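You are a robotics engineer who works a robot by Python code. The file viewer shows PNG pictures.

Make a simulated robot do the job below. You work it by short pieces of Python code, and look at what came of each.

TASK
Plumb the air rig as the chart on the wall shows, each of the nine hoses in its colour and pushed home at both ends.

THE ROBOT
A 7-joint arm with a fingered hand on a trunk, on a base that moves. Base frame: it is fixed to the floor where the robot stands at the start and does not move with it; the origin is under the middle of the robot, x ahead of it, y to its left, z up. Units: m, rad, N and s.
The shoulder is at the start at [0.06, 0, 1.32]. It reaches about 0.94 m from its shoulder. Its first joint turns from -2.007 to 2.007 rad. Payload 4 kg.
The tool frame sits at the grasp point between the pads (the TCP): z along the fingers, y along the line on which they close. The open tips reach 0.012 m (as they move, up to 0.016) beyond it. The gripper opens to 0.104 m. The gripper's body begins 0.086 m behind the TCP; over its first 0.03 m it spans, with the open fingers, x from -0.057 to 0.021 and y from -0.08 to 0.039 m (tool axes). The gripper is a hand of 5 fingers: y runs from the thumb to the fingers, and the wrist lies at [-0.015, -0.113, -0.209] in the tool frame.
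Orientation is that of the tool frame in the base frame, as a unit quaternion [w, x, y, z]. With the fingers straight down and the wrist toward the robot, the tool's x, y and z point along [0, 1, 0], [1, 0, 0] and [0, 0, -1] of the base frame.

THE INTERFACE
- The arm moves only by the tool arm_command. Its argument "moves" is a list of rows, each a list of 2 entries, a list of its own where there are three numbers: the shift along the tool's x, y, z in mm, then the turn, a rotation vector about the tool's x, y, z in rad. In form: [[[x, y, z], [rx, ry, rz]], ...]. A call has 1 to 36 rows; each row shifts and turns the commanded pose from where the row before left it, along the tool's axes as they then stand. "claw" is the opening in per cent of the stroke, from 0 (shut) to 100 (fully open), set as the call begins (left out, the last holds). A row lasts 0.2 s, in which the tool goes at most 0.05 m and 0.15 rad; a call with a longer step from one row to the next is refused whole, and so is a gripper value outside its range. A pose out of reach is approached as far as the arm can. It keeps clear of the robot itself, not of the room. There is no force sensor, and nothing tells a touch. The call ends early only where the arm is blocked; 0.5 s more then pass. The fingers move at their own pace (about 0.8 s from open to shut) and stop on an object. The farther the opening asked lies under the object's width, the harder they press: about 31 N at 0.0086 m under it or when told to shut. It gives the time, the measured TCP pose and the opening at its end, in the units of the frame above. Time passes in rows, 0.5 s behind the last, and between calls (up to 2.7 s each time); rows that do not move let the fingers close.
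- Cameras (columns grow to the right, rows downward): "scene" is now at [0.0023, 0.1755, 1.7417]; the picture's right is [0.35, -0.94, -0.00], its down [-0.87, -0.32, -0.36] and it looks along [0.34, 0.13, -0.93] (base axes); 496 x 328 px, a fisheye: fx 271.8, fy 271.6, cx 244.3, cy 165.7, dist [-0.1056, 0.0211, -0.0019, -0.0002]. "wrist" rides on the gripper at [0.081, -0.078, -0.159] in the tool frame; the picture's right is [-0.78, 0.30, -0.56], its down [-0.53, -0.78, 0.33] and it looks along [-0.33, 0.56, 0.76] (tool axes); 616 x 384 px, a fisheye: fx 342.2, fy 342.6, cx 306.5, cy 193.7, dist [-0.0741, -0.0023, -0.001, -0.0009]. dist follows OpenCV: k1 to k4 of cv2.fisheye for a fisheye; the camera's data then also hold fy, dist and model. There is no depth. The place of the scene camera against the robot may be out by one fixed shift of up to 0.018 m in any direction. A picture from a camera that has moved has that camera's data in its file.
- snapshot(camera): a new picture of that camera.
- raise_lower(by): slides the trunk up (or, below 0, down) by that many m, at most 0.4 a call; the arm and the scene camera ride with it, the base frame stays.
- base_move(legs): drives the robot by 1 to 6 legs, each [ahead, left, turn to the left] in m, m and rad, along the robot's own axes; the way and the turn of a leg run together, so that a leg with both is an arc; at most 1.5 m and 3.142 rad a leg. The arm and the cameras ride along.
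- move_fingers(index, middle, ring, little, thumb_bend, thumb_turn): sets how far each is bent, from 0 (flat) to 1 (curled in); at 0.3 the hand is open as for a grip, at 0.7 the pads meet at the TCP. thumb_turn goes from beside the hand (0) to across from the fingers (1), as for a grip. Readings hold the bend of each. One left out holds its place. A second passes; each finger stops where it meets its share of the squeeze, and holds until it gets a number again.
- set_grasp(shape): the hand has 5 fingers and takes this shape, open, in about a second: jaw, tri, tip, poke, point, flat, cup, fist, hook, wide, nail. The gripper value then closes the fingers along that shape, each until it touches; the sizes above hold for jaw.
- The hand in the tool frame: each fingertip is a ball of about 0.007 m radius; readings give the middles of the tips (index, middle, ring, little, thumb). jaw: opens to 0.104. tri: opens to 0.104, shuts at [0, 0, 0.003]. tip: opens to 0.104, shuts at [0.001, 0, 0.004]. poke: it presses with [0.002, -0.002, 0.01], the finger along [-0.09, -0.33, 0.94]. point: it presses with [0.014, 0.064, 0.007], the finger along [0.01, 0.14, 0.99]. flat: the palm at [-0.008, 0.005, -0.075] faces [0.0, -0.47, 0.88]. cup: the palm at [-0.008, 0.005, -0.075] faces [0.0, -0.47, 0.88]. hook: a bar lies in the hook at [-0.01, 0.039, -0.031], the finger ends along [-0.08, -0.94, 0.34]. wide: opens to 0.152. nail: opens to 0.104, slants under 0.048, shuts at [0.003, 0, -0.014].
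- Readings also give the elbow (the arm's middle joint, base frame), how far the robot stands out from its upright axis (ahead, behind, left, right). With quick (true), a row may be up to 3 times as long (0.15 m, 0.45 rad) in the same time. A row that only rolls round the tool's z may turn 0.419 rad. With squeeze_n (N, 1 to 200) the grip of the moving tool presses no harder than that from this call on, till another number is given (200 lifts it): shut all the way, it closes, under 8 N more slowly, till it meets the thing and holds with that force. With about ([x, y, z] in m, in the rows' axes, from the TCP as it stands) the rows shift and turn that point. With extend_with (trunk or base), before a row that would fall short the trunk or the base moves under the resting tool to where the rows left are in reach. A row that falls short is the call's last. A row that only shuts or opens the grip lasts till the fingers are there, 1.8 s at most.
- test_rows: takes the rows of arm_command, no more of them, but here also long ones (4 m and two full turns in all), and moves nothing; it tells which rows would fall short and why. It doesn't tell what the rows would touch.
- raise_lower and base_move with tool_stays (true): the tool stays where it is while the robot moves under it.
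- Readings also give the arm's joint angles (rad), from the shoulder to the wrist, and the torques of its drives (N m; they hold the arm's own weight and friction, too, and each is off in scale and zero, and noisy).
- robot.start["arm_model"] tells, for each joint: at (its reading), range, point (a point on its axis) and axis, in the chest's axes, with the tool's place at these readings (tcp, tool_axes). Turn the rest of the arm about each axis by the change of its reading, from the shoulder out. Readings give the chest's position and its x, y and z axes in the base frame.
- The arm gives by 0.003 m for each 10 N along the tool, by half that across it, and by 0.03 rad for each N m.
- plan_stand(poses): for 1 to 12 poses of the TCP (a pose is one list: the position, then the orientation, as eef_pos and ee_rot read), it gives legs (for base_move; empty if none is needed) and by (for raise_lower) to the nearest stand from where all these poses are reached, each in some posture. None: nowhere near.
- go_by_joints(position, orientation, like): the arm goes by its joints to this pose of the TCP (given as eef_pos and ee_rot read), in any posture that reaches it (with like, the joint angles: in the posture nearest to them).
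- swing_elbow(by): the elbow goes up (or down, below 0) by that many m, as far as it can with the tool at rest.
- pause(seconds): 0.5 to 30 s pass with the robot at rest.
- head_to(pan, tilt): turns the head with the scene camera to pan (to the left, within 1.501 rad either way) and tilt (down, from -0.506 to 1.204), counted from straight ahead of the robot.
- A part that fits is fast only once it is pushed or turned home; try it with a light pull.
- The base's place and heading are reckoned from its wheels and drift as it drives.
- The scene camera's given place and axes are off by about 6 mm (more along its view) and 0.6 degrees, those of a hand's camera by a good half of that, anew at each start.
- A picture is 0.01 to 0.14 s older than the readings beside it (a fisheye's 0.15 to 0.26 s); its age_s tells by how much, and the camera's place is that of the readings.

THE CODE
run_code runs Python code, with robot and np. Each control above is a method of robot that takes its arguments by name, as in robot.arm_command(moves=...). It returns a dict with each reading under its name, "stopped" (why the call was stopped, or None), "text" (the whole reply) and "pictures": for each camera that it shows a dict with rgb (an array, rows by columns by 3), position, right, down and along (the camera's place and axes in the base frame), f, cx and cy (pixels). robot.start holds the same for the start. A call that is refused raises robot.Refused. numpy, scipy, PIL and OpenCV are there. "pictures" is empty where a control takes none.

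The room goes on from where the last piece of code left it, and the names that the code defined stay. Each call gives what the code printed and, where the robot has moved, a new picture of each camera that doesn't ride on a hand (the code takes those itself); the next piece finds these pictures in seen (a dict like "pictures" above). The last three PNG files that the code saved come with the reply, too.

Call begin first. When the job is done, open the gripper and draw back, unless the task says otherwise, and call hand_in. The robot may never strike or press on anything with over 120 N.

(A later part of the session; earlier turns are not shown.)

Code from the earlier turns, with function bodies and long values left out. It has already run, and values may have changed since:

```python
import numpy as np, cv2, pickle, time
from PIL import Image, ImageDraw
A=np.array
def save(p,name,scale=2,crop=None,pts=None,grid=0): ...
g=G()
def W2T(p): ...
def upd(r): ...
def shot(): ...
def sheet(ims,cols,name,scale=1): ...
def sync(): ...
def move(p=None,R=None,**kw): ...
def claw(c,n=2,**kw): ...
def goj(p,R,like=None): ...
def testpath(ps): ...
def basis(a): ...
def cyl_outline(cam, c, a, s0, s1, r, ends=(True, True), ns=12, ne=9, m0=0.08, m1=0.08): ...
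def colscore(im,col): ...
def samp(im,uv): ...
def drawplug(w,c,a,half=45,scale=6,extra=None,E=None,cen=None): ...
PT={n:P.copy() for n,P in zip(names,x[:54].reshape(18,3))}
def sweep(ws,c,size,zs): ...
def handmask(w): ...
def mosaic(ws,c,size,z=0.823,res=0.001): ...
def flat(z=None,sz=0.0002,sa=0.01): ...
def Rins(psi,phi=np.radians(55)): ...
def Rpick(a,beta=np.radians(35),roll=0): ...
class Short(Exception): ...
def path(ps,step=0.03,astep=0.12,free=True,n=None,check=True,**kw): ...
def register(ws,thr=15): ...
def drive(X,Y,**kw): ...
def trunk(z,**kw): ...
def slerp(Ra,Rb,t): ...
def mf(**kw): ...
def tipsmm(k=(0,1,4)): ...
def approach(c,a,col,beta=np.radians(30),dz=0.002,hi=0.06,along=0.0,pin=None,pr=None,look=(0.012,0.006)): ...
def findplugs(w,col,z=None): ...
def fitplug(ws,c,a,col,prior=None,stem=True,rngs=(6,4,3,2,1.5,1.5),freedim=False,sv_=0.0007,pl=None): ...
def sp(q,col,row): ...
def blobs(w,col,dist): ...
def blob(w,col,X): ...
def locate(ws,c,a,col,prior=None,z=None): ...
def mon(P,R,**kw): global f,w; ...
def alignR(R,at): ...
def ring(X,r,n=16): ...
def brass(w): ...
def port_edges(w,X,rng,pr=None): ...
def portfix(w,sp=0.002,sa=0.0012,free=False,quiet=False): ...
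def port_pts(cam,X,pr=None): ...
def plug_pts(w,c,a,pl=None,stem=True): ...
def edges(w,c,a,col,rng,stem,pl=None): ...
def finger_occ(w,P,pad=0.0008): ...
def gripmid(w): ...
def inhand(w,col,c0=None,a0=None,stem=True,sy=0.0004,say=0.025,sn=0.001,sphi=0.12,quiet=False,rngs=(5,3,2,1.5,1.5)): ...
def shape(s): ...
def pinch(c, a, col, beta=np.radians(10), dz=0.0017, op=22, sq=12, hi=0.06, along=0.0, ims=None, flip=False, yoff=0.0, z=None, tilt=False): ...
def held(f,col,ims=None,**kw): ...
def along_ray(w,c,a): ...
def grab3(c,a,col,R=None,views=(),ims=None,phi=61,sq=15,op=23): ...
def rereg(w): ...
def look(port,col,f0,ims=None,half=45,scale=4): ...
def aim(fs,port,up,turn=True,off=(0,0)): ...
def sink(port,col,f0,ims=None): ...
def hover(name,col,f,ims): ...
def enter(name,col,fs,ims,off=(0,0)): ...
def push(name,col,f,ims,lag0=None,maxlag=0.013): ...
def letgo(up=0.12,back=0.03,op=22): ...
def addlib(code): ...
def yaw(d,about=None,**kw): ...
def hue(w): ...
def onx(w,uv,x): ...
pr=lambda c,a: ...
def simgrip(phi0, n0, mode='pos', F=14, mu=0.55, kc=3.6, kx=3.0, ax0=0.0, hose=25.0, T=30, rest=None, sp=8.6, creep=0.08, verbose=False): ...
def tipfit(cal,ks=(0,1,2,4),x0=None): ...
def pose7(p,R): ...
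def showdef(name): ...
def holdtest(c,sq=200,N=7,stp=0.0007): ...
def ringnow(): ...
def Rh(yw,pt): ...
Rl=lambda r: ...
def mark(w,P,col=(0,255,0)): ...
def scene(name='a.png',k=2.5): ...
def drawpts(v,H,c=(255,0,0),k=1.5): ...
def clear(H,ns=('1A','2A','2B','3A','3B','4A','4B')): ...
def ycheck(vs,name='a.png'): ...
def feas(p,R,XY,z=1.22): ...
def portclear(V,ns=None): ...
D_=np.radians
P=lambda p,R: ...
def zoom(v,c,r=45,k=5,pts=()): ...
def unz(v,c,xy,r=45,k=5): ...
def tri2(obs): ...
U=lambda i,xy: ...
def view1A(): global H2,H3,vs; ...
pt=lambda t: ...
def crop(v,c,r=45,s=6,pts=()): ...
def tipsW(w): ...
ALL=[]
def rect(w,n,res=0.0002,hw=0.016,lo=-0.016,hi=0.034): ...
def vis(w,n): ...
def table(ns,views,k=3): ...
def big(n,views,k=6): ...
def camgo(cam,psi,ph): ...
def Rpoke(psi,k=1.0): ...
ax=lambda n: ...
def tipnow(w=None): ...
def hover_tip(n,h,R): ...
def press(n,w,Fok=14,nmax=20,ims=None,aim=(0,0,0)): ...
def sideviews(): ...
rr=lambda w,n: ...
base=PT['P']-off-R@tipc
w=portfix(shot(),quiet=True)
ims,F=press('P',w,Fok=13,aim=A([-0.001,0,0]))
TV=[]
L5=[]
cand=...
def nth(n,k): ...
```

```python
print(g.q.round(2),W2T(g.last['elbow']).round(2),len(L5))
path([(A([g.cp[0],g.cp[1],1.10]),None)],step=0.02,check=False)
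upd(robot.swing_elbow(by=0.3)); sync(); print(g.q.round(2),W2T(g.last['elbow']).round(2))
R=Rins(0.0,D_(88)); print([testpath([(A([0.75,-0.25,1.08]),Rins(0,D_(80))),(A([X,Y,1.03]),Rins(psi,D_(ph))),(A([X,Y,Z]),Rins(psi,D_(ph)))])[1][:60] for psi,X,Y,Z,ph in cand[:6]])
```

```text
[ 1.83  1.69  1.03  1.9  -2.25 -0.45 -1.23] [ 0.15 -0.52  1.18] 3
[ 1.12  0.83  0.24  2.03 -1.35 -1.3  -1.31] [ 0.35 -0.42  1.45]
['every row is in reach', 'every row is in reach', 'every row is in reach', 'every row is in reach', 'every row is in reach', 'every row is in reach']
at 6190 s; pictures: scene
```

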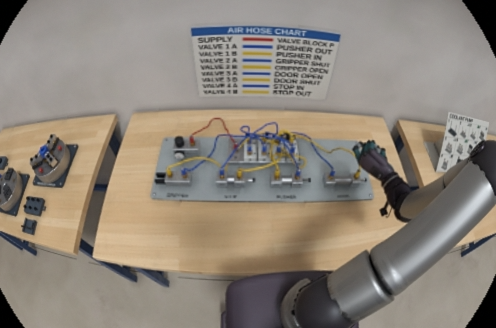

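```python
path([(A([0.75,-0.25,1.08]),Rins(0,D_(80)))],step=0.025,check=False)
for psi,X,Y,Z,ph in cand[:6][::-1]:
    R=Rins(psi,D_(ph)); p=A([X,Y,Z]); zt=max(g.cp[2],1.025); way=[(A([g.cp[0],g.cp[1],zt]),None),(A([X,Y,zt]),R),(p,R)]; ok,t=testpath(way)
    if not ok: print('skip',psi,X,Y,t[:80]); continue
    path(way,step=0.025,check=False); L5.append(portfix(shot(),quiet=True))
sheet([nth(n,k) for n,k in (('SUP',1),('P',0),('GO',0),('GS',0),('SI',0),('SO',1),('PI',1),('PO',1),('DO',0),('DS',0),('1A',0),('1B',0),('2A',0),('2B',2),('3A',1),('3B',0),('4A',0),('4B',0))],6,'a.png')
```

```text
at 6207 s; pictures: scene, a.png
```

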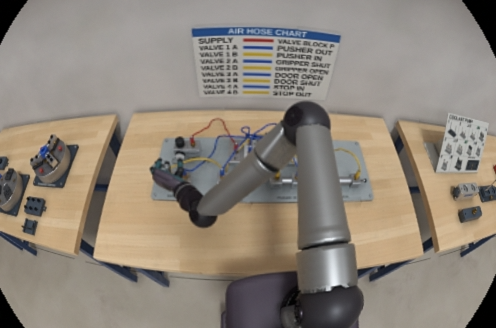

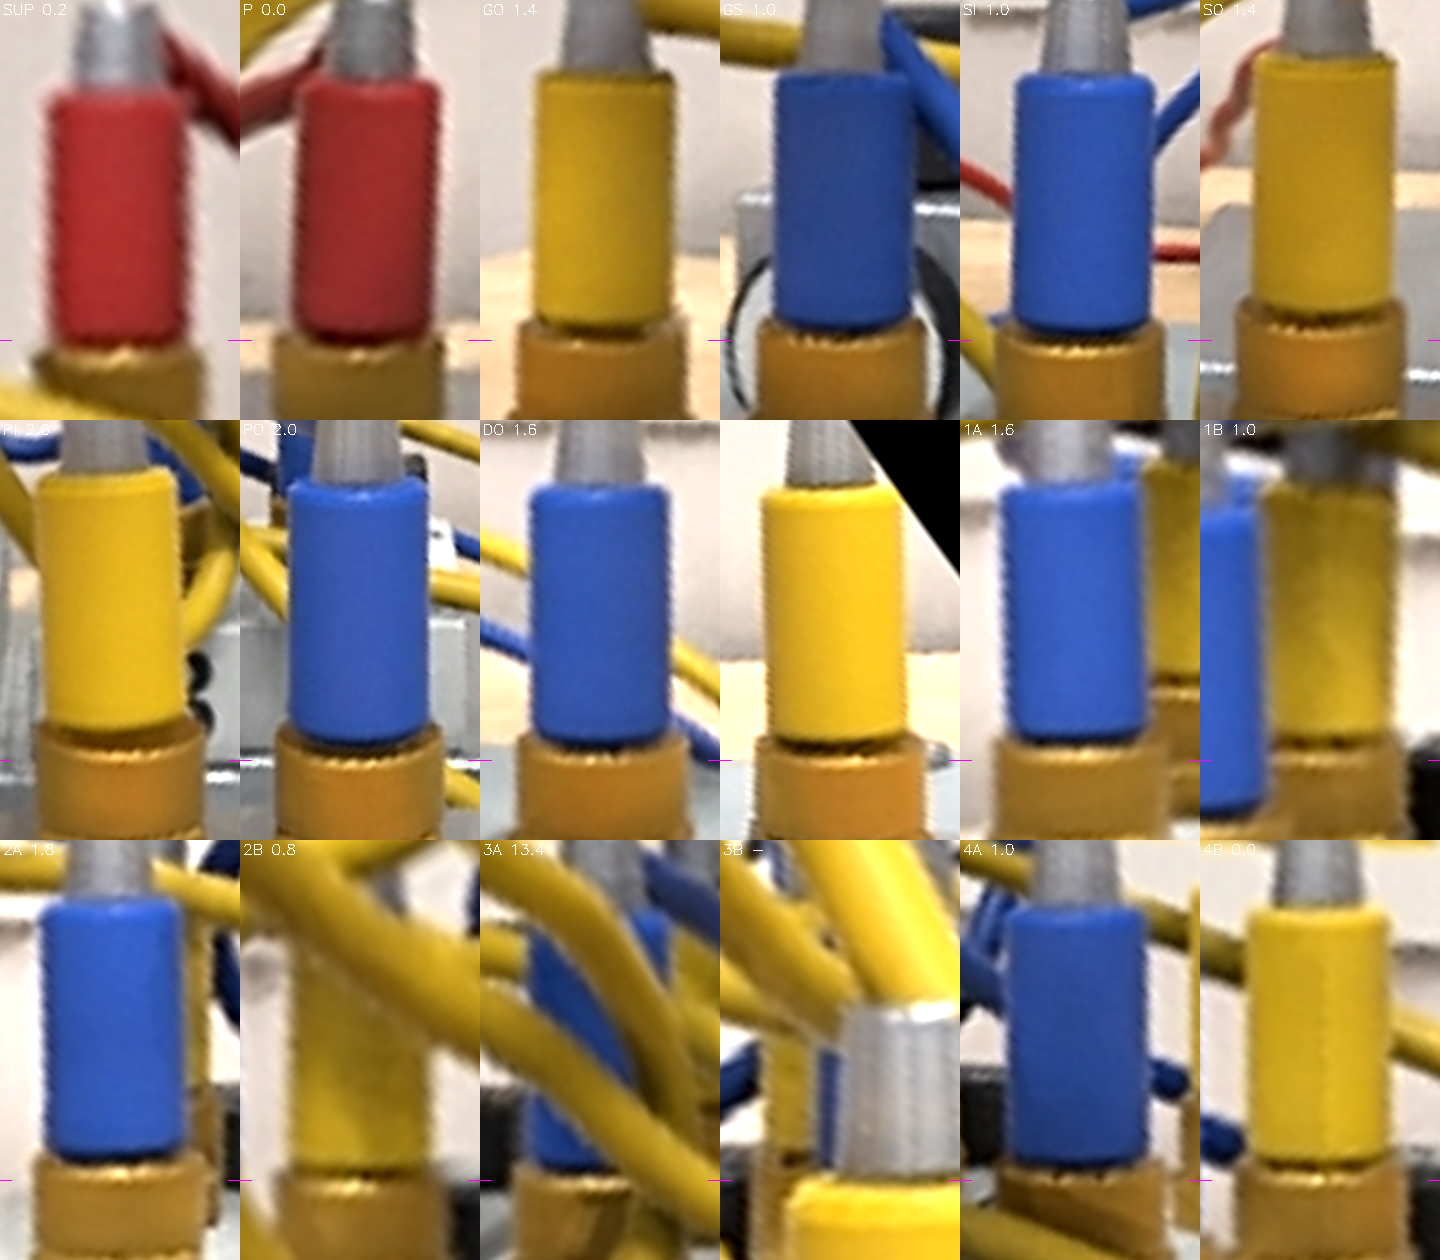

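```python
way=[(A([g.cp[0],g.cp[1],1.10]),None),(A([0.74,-0.15,1.12]),Rins(0,D_(65))),(A([0.56,-0.44,1.15]),Rins(-0.4,D_(30)))]
print(testpath(way)); path(way,step=0.03)
upd(robot.set_grasp(shape='jaw')); claw(100,5); upd(robot.pause(seconds=5)); print(g.p.round(3),g.last['opening'],g.last['shape'])
s=robot.snapshot(camera='scene')['pictures']['scene']; s0=robot.start['pictures']['scene']
sheet([cv2.resize(s0['rgb'],None,fx=2,fy=2,interpolation=cv2.INTER_CUBIC),cv2.resize(s['rgb'],None,fx=2,fy=2,interpolation=cv2.INTER_CUBIC)],1,'a.png')
Image.fromarray(cv2.resize(s['rgb'][15:215,135:390],None,fx=5,fy=5,interpolation=cv2.INTER_CUBIC)).save('b.png')
```

```text
(True, 'every row is in reach')
[ 0.559 -0.439  1.148] 0.097 jaw
at 6222 s; pictures: scene, a.png, b.png
```

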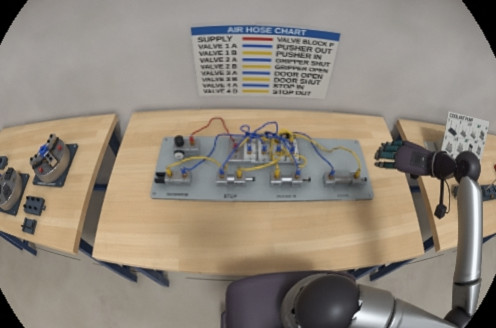

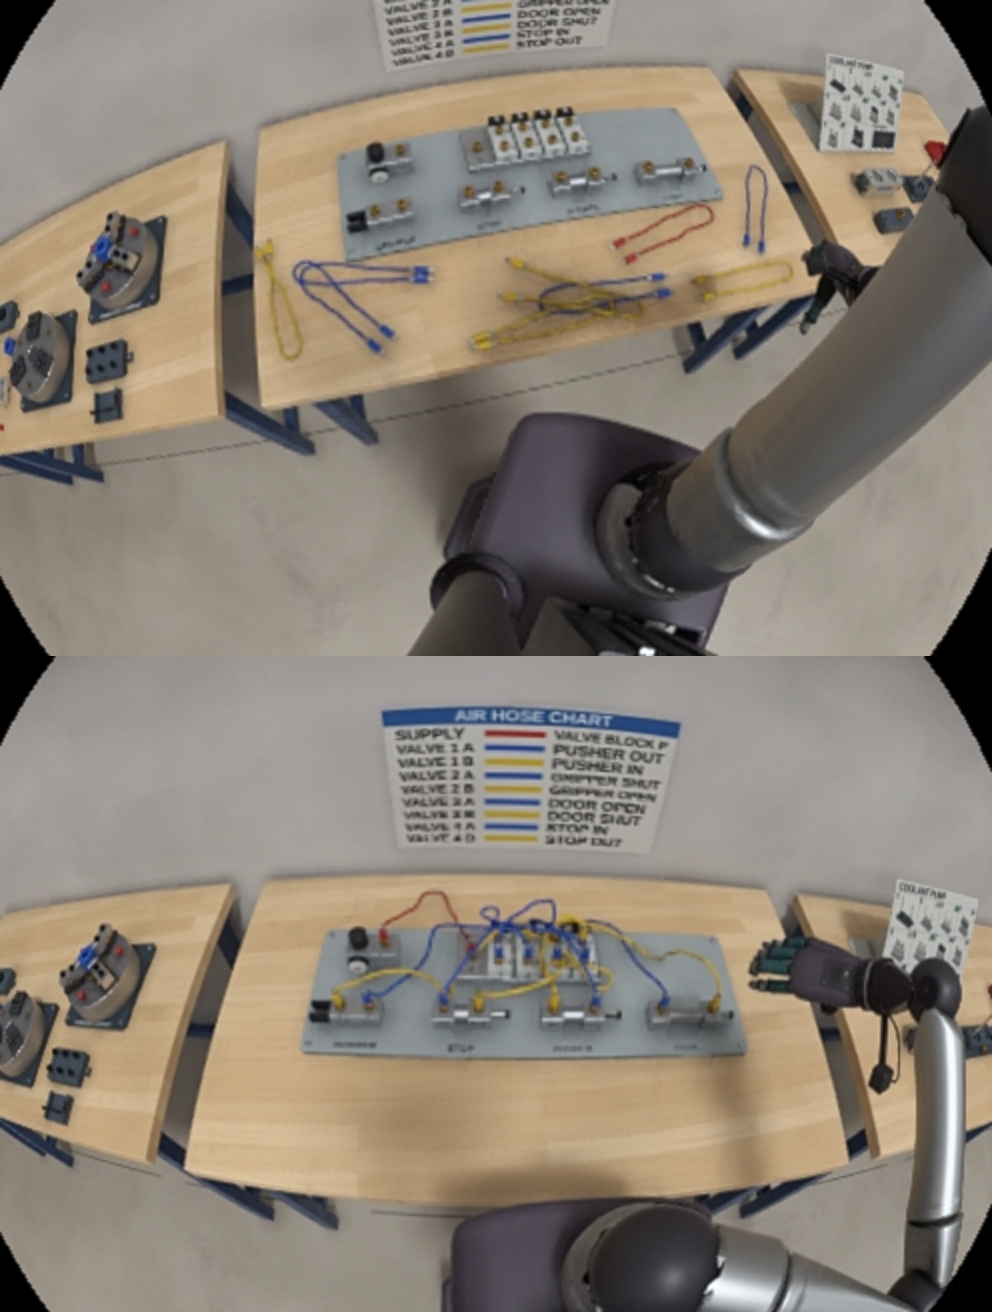

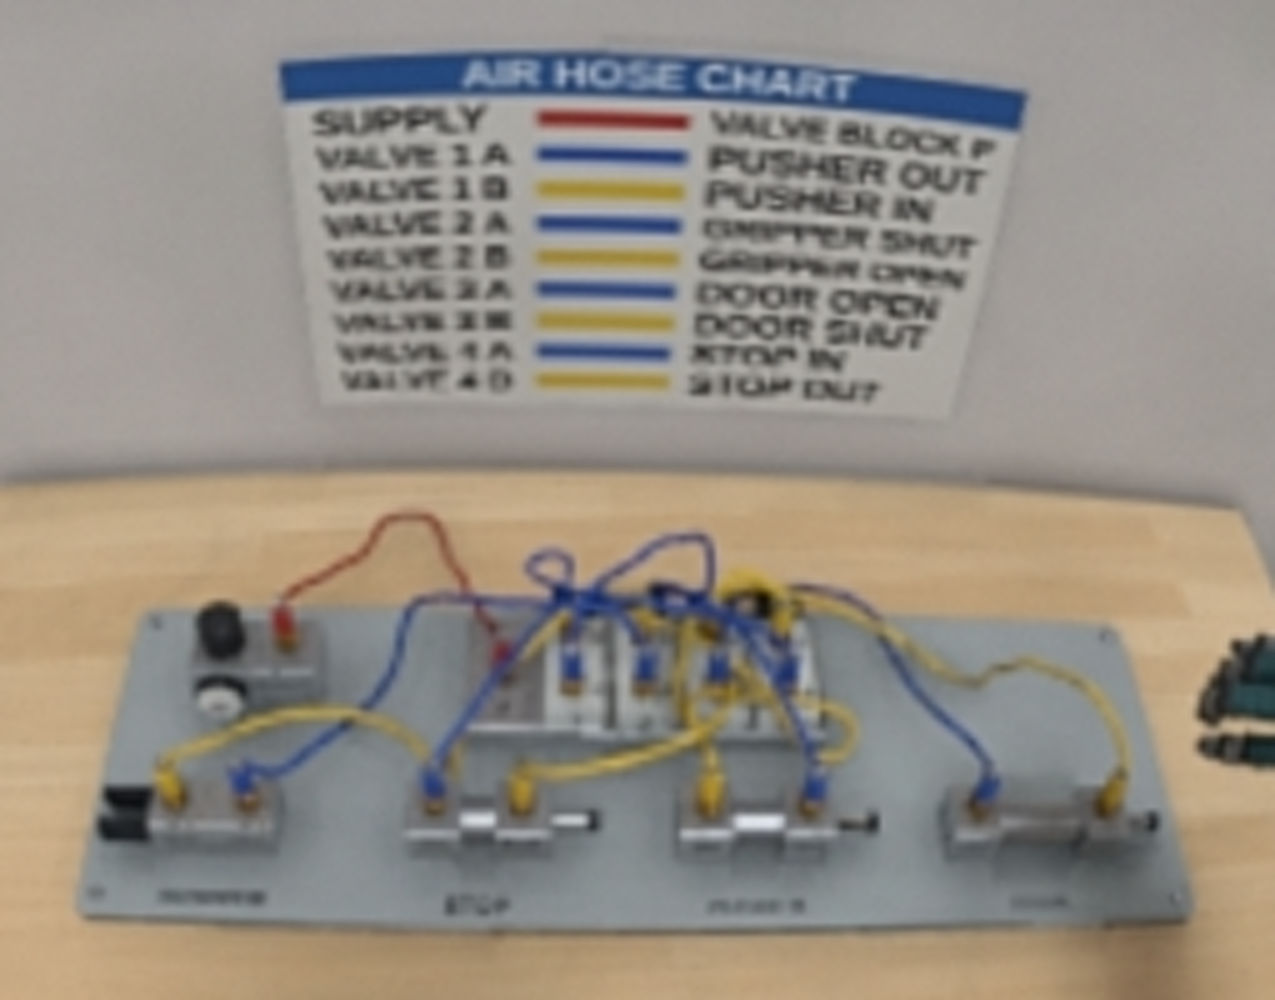

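Request:
hand_in()

```text
Handed in.
```

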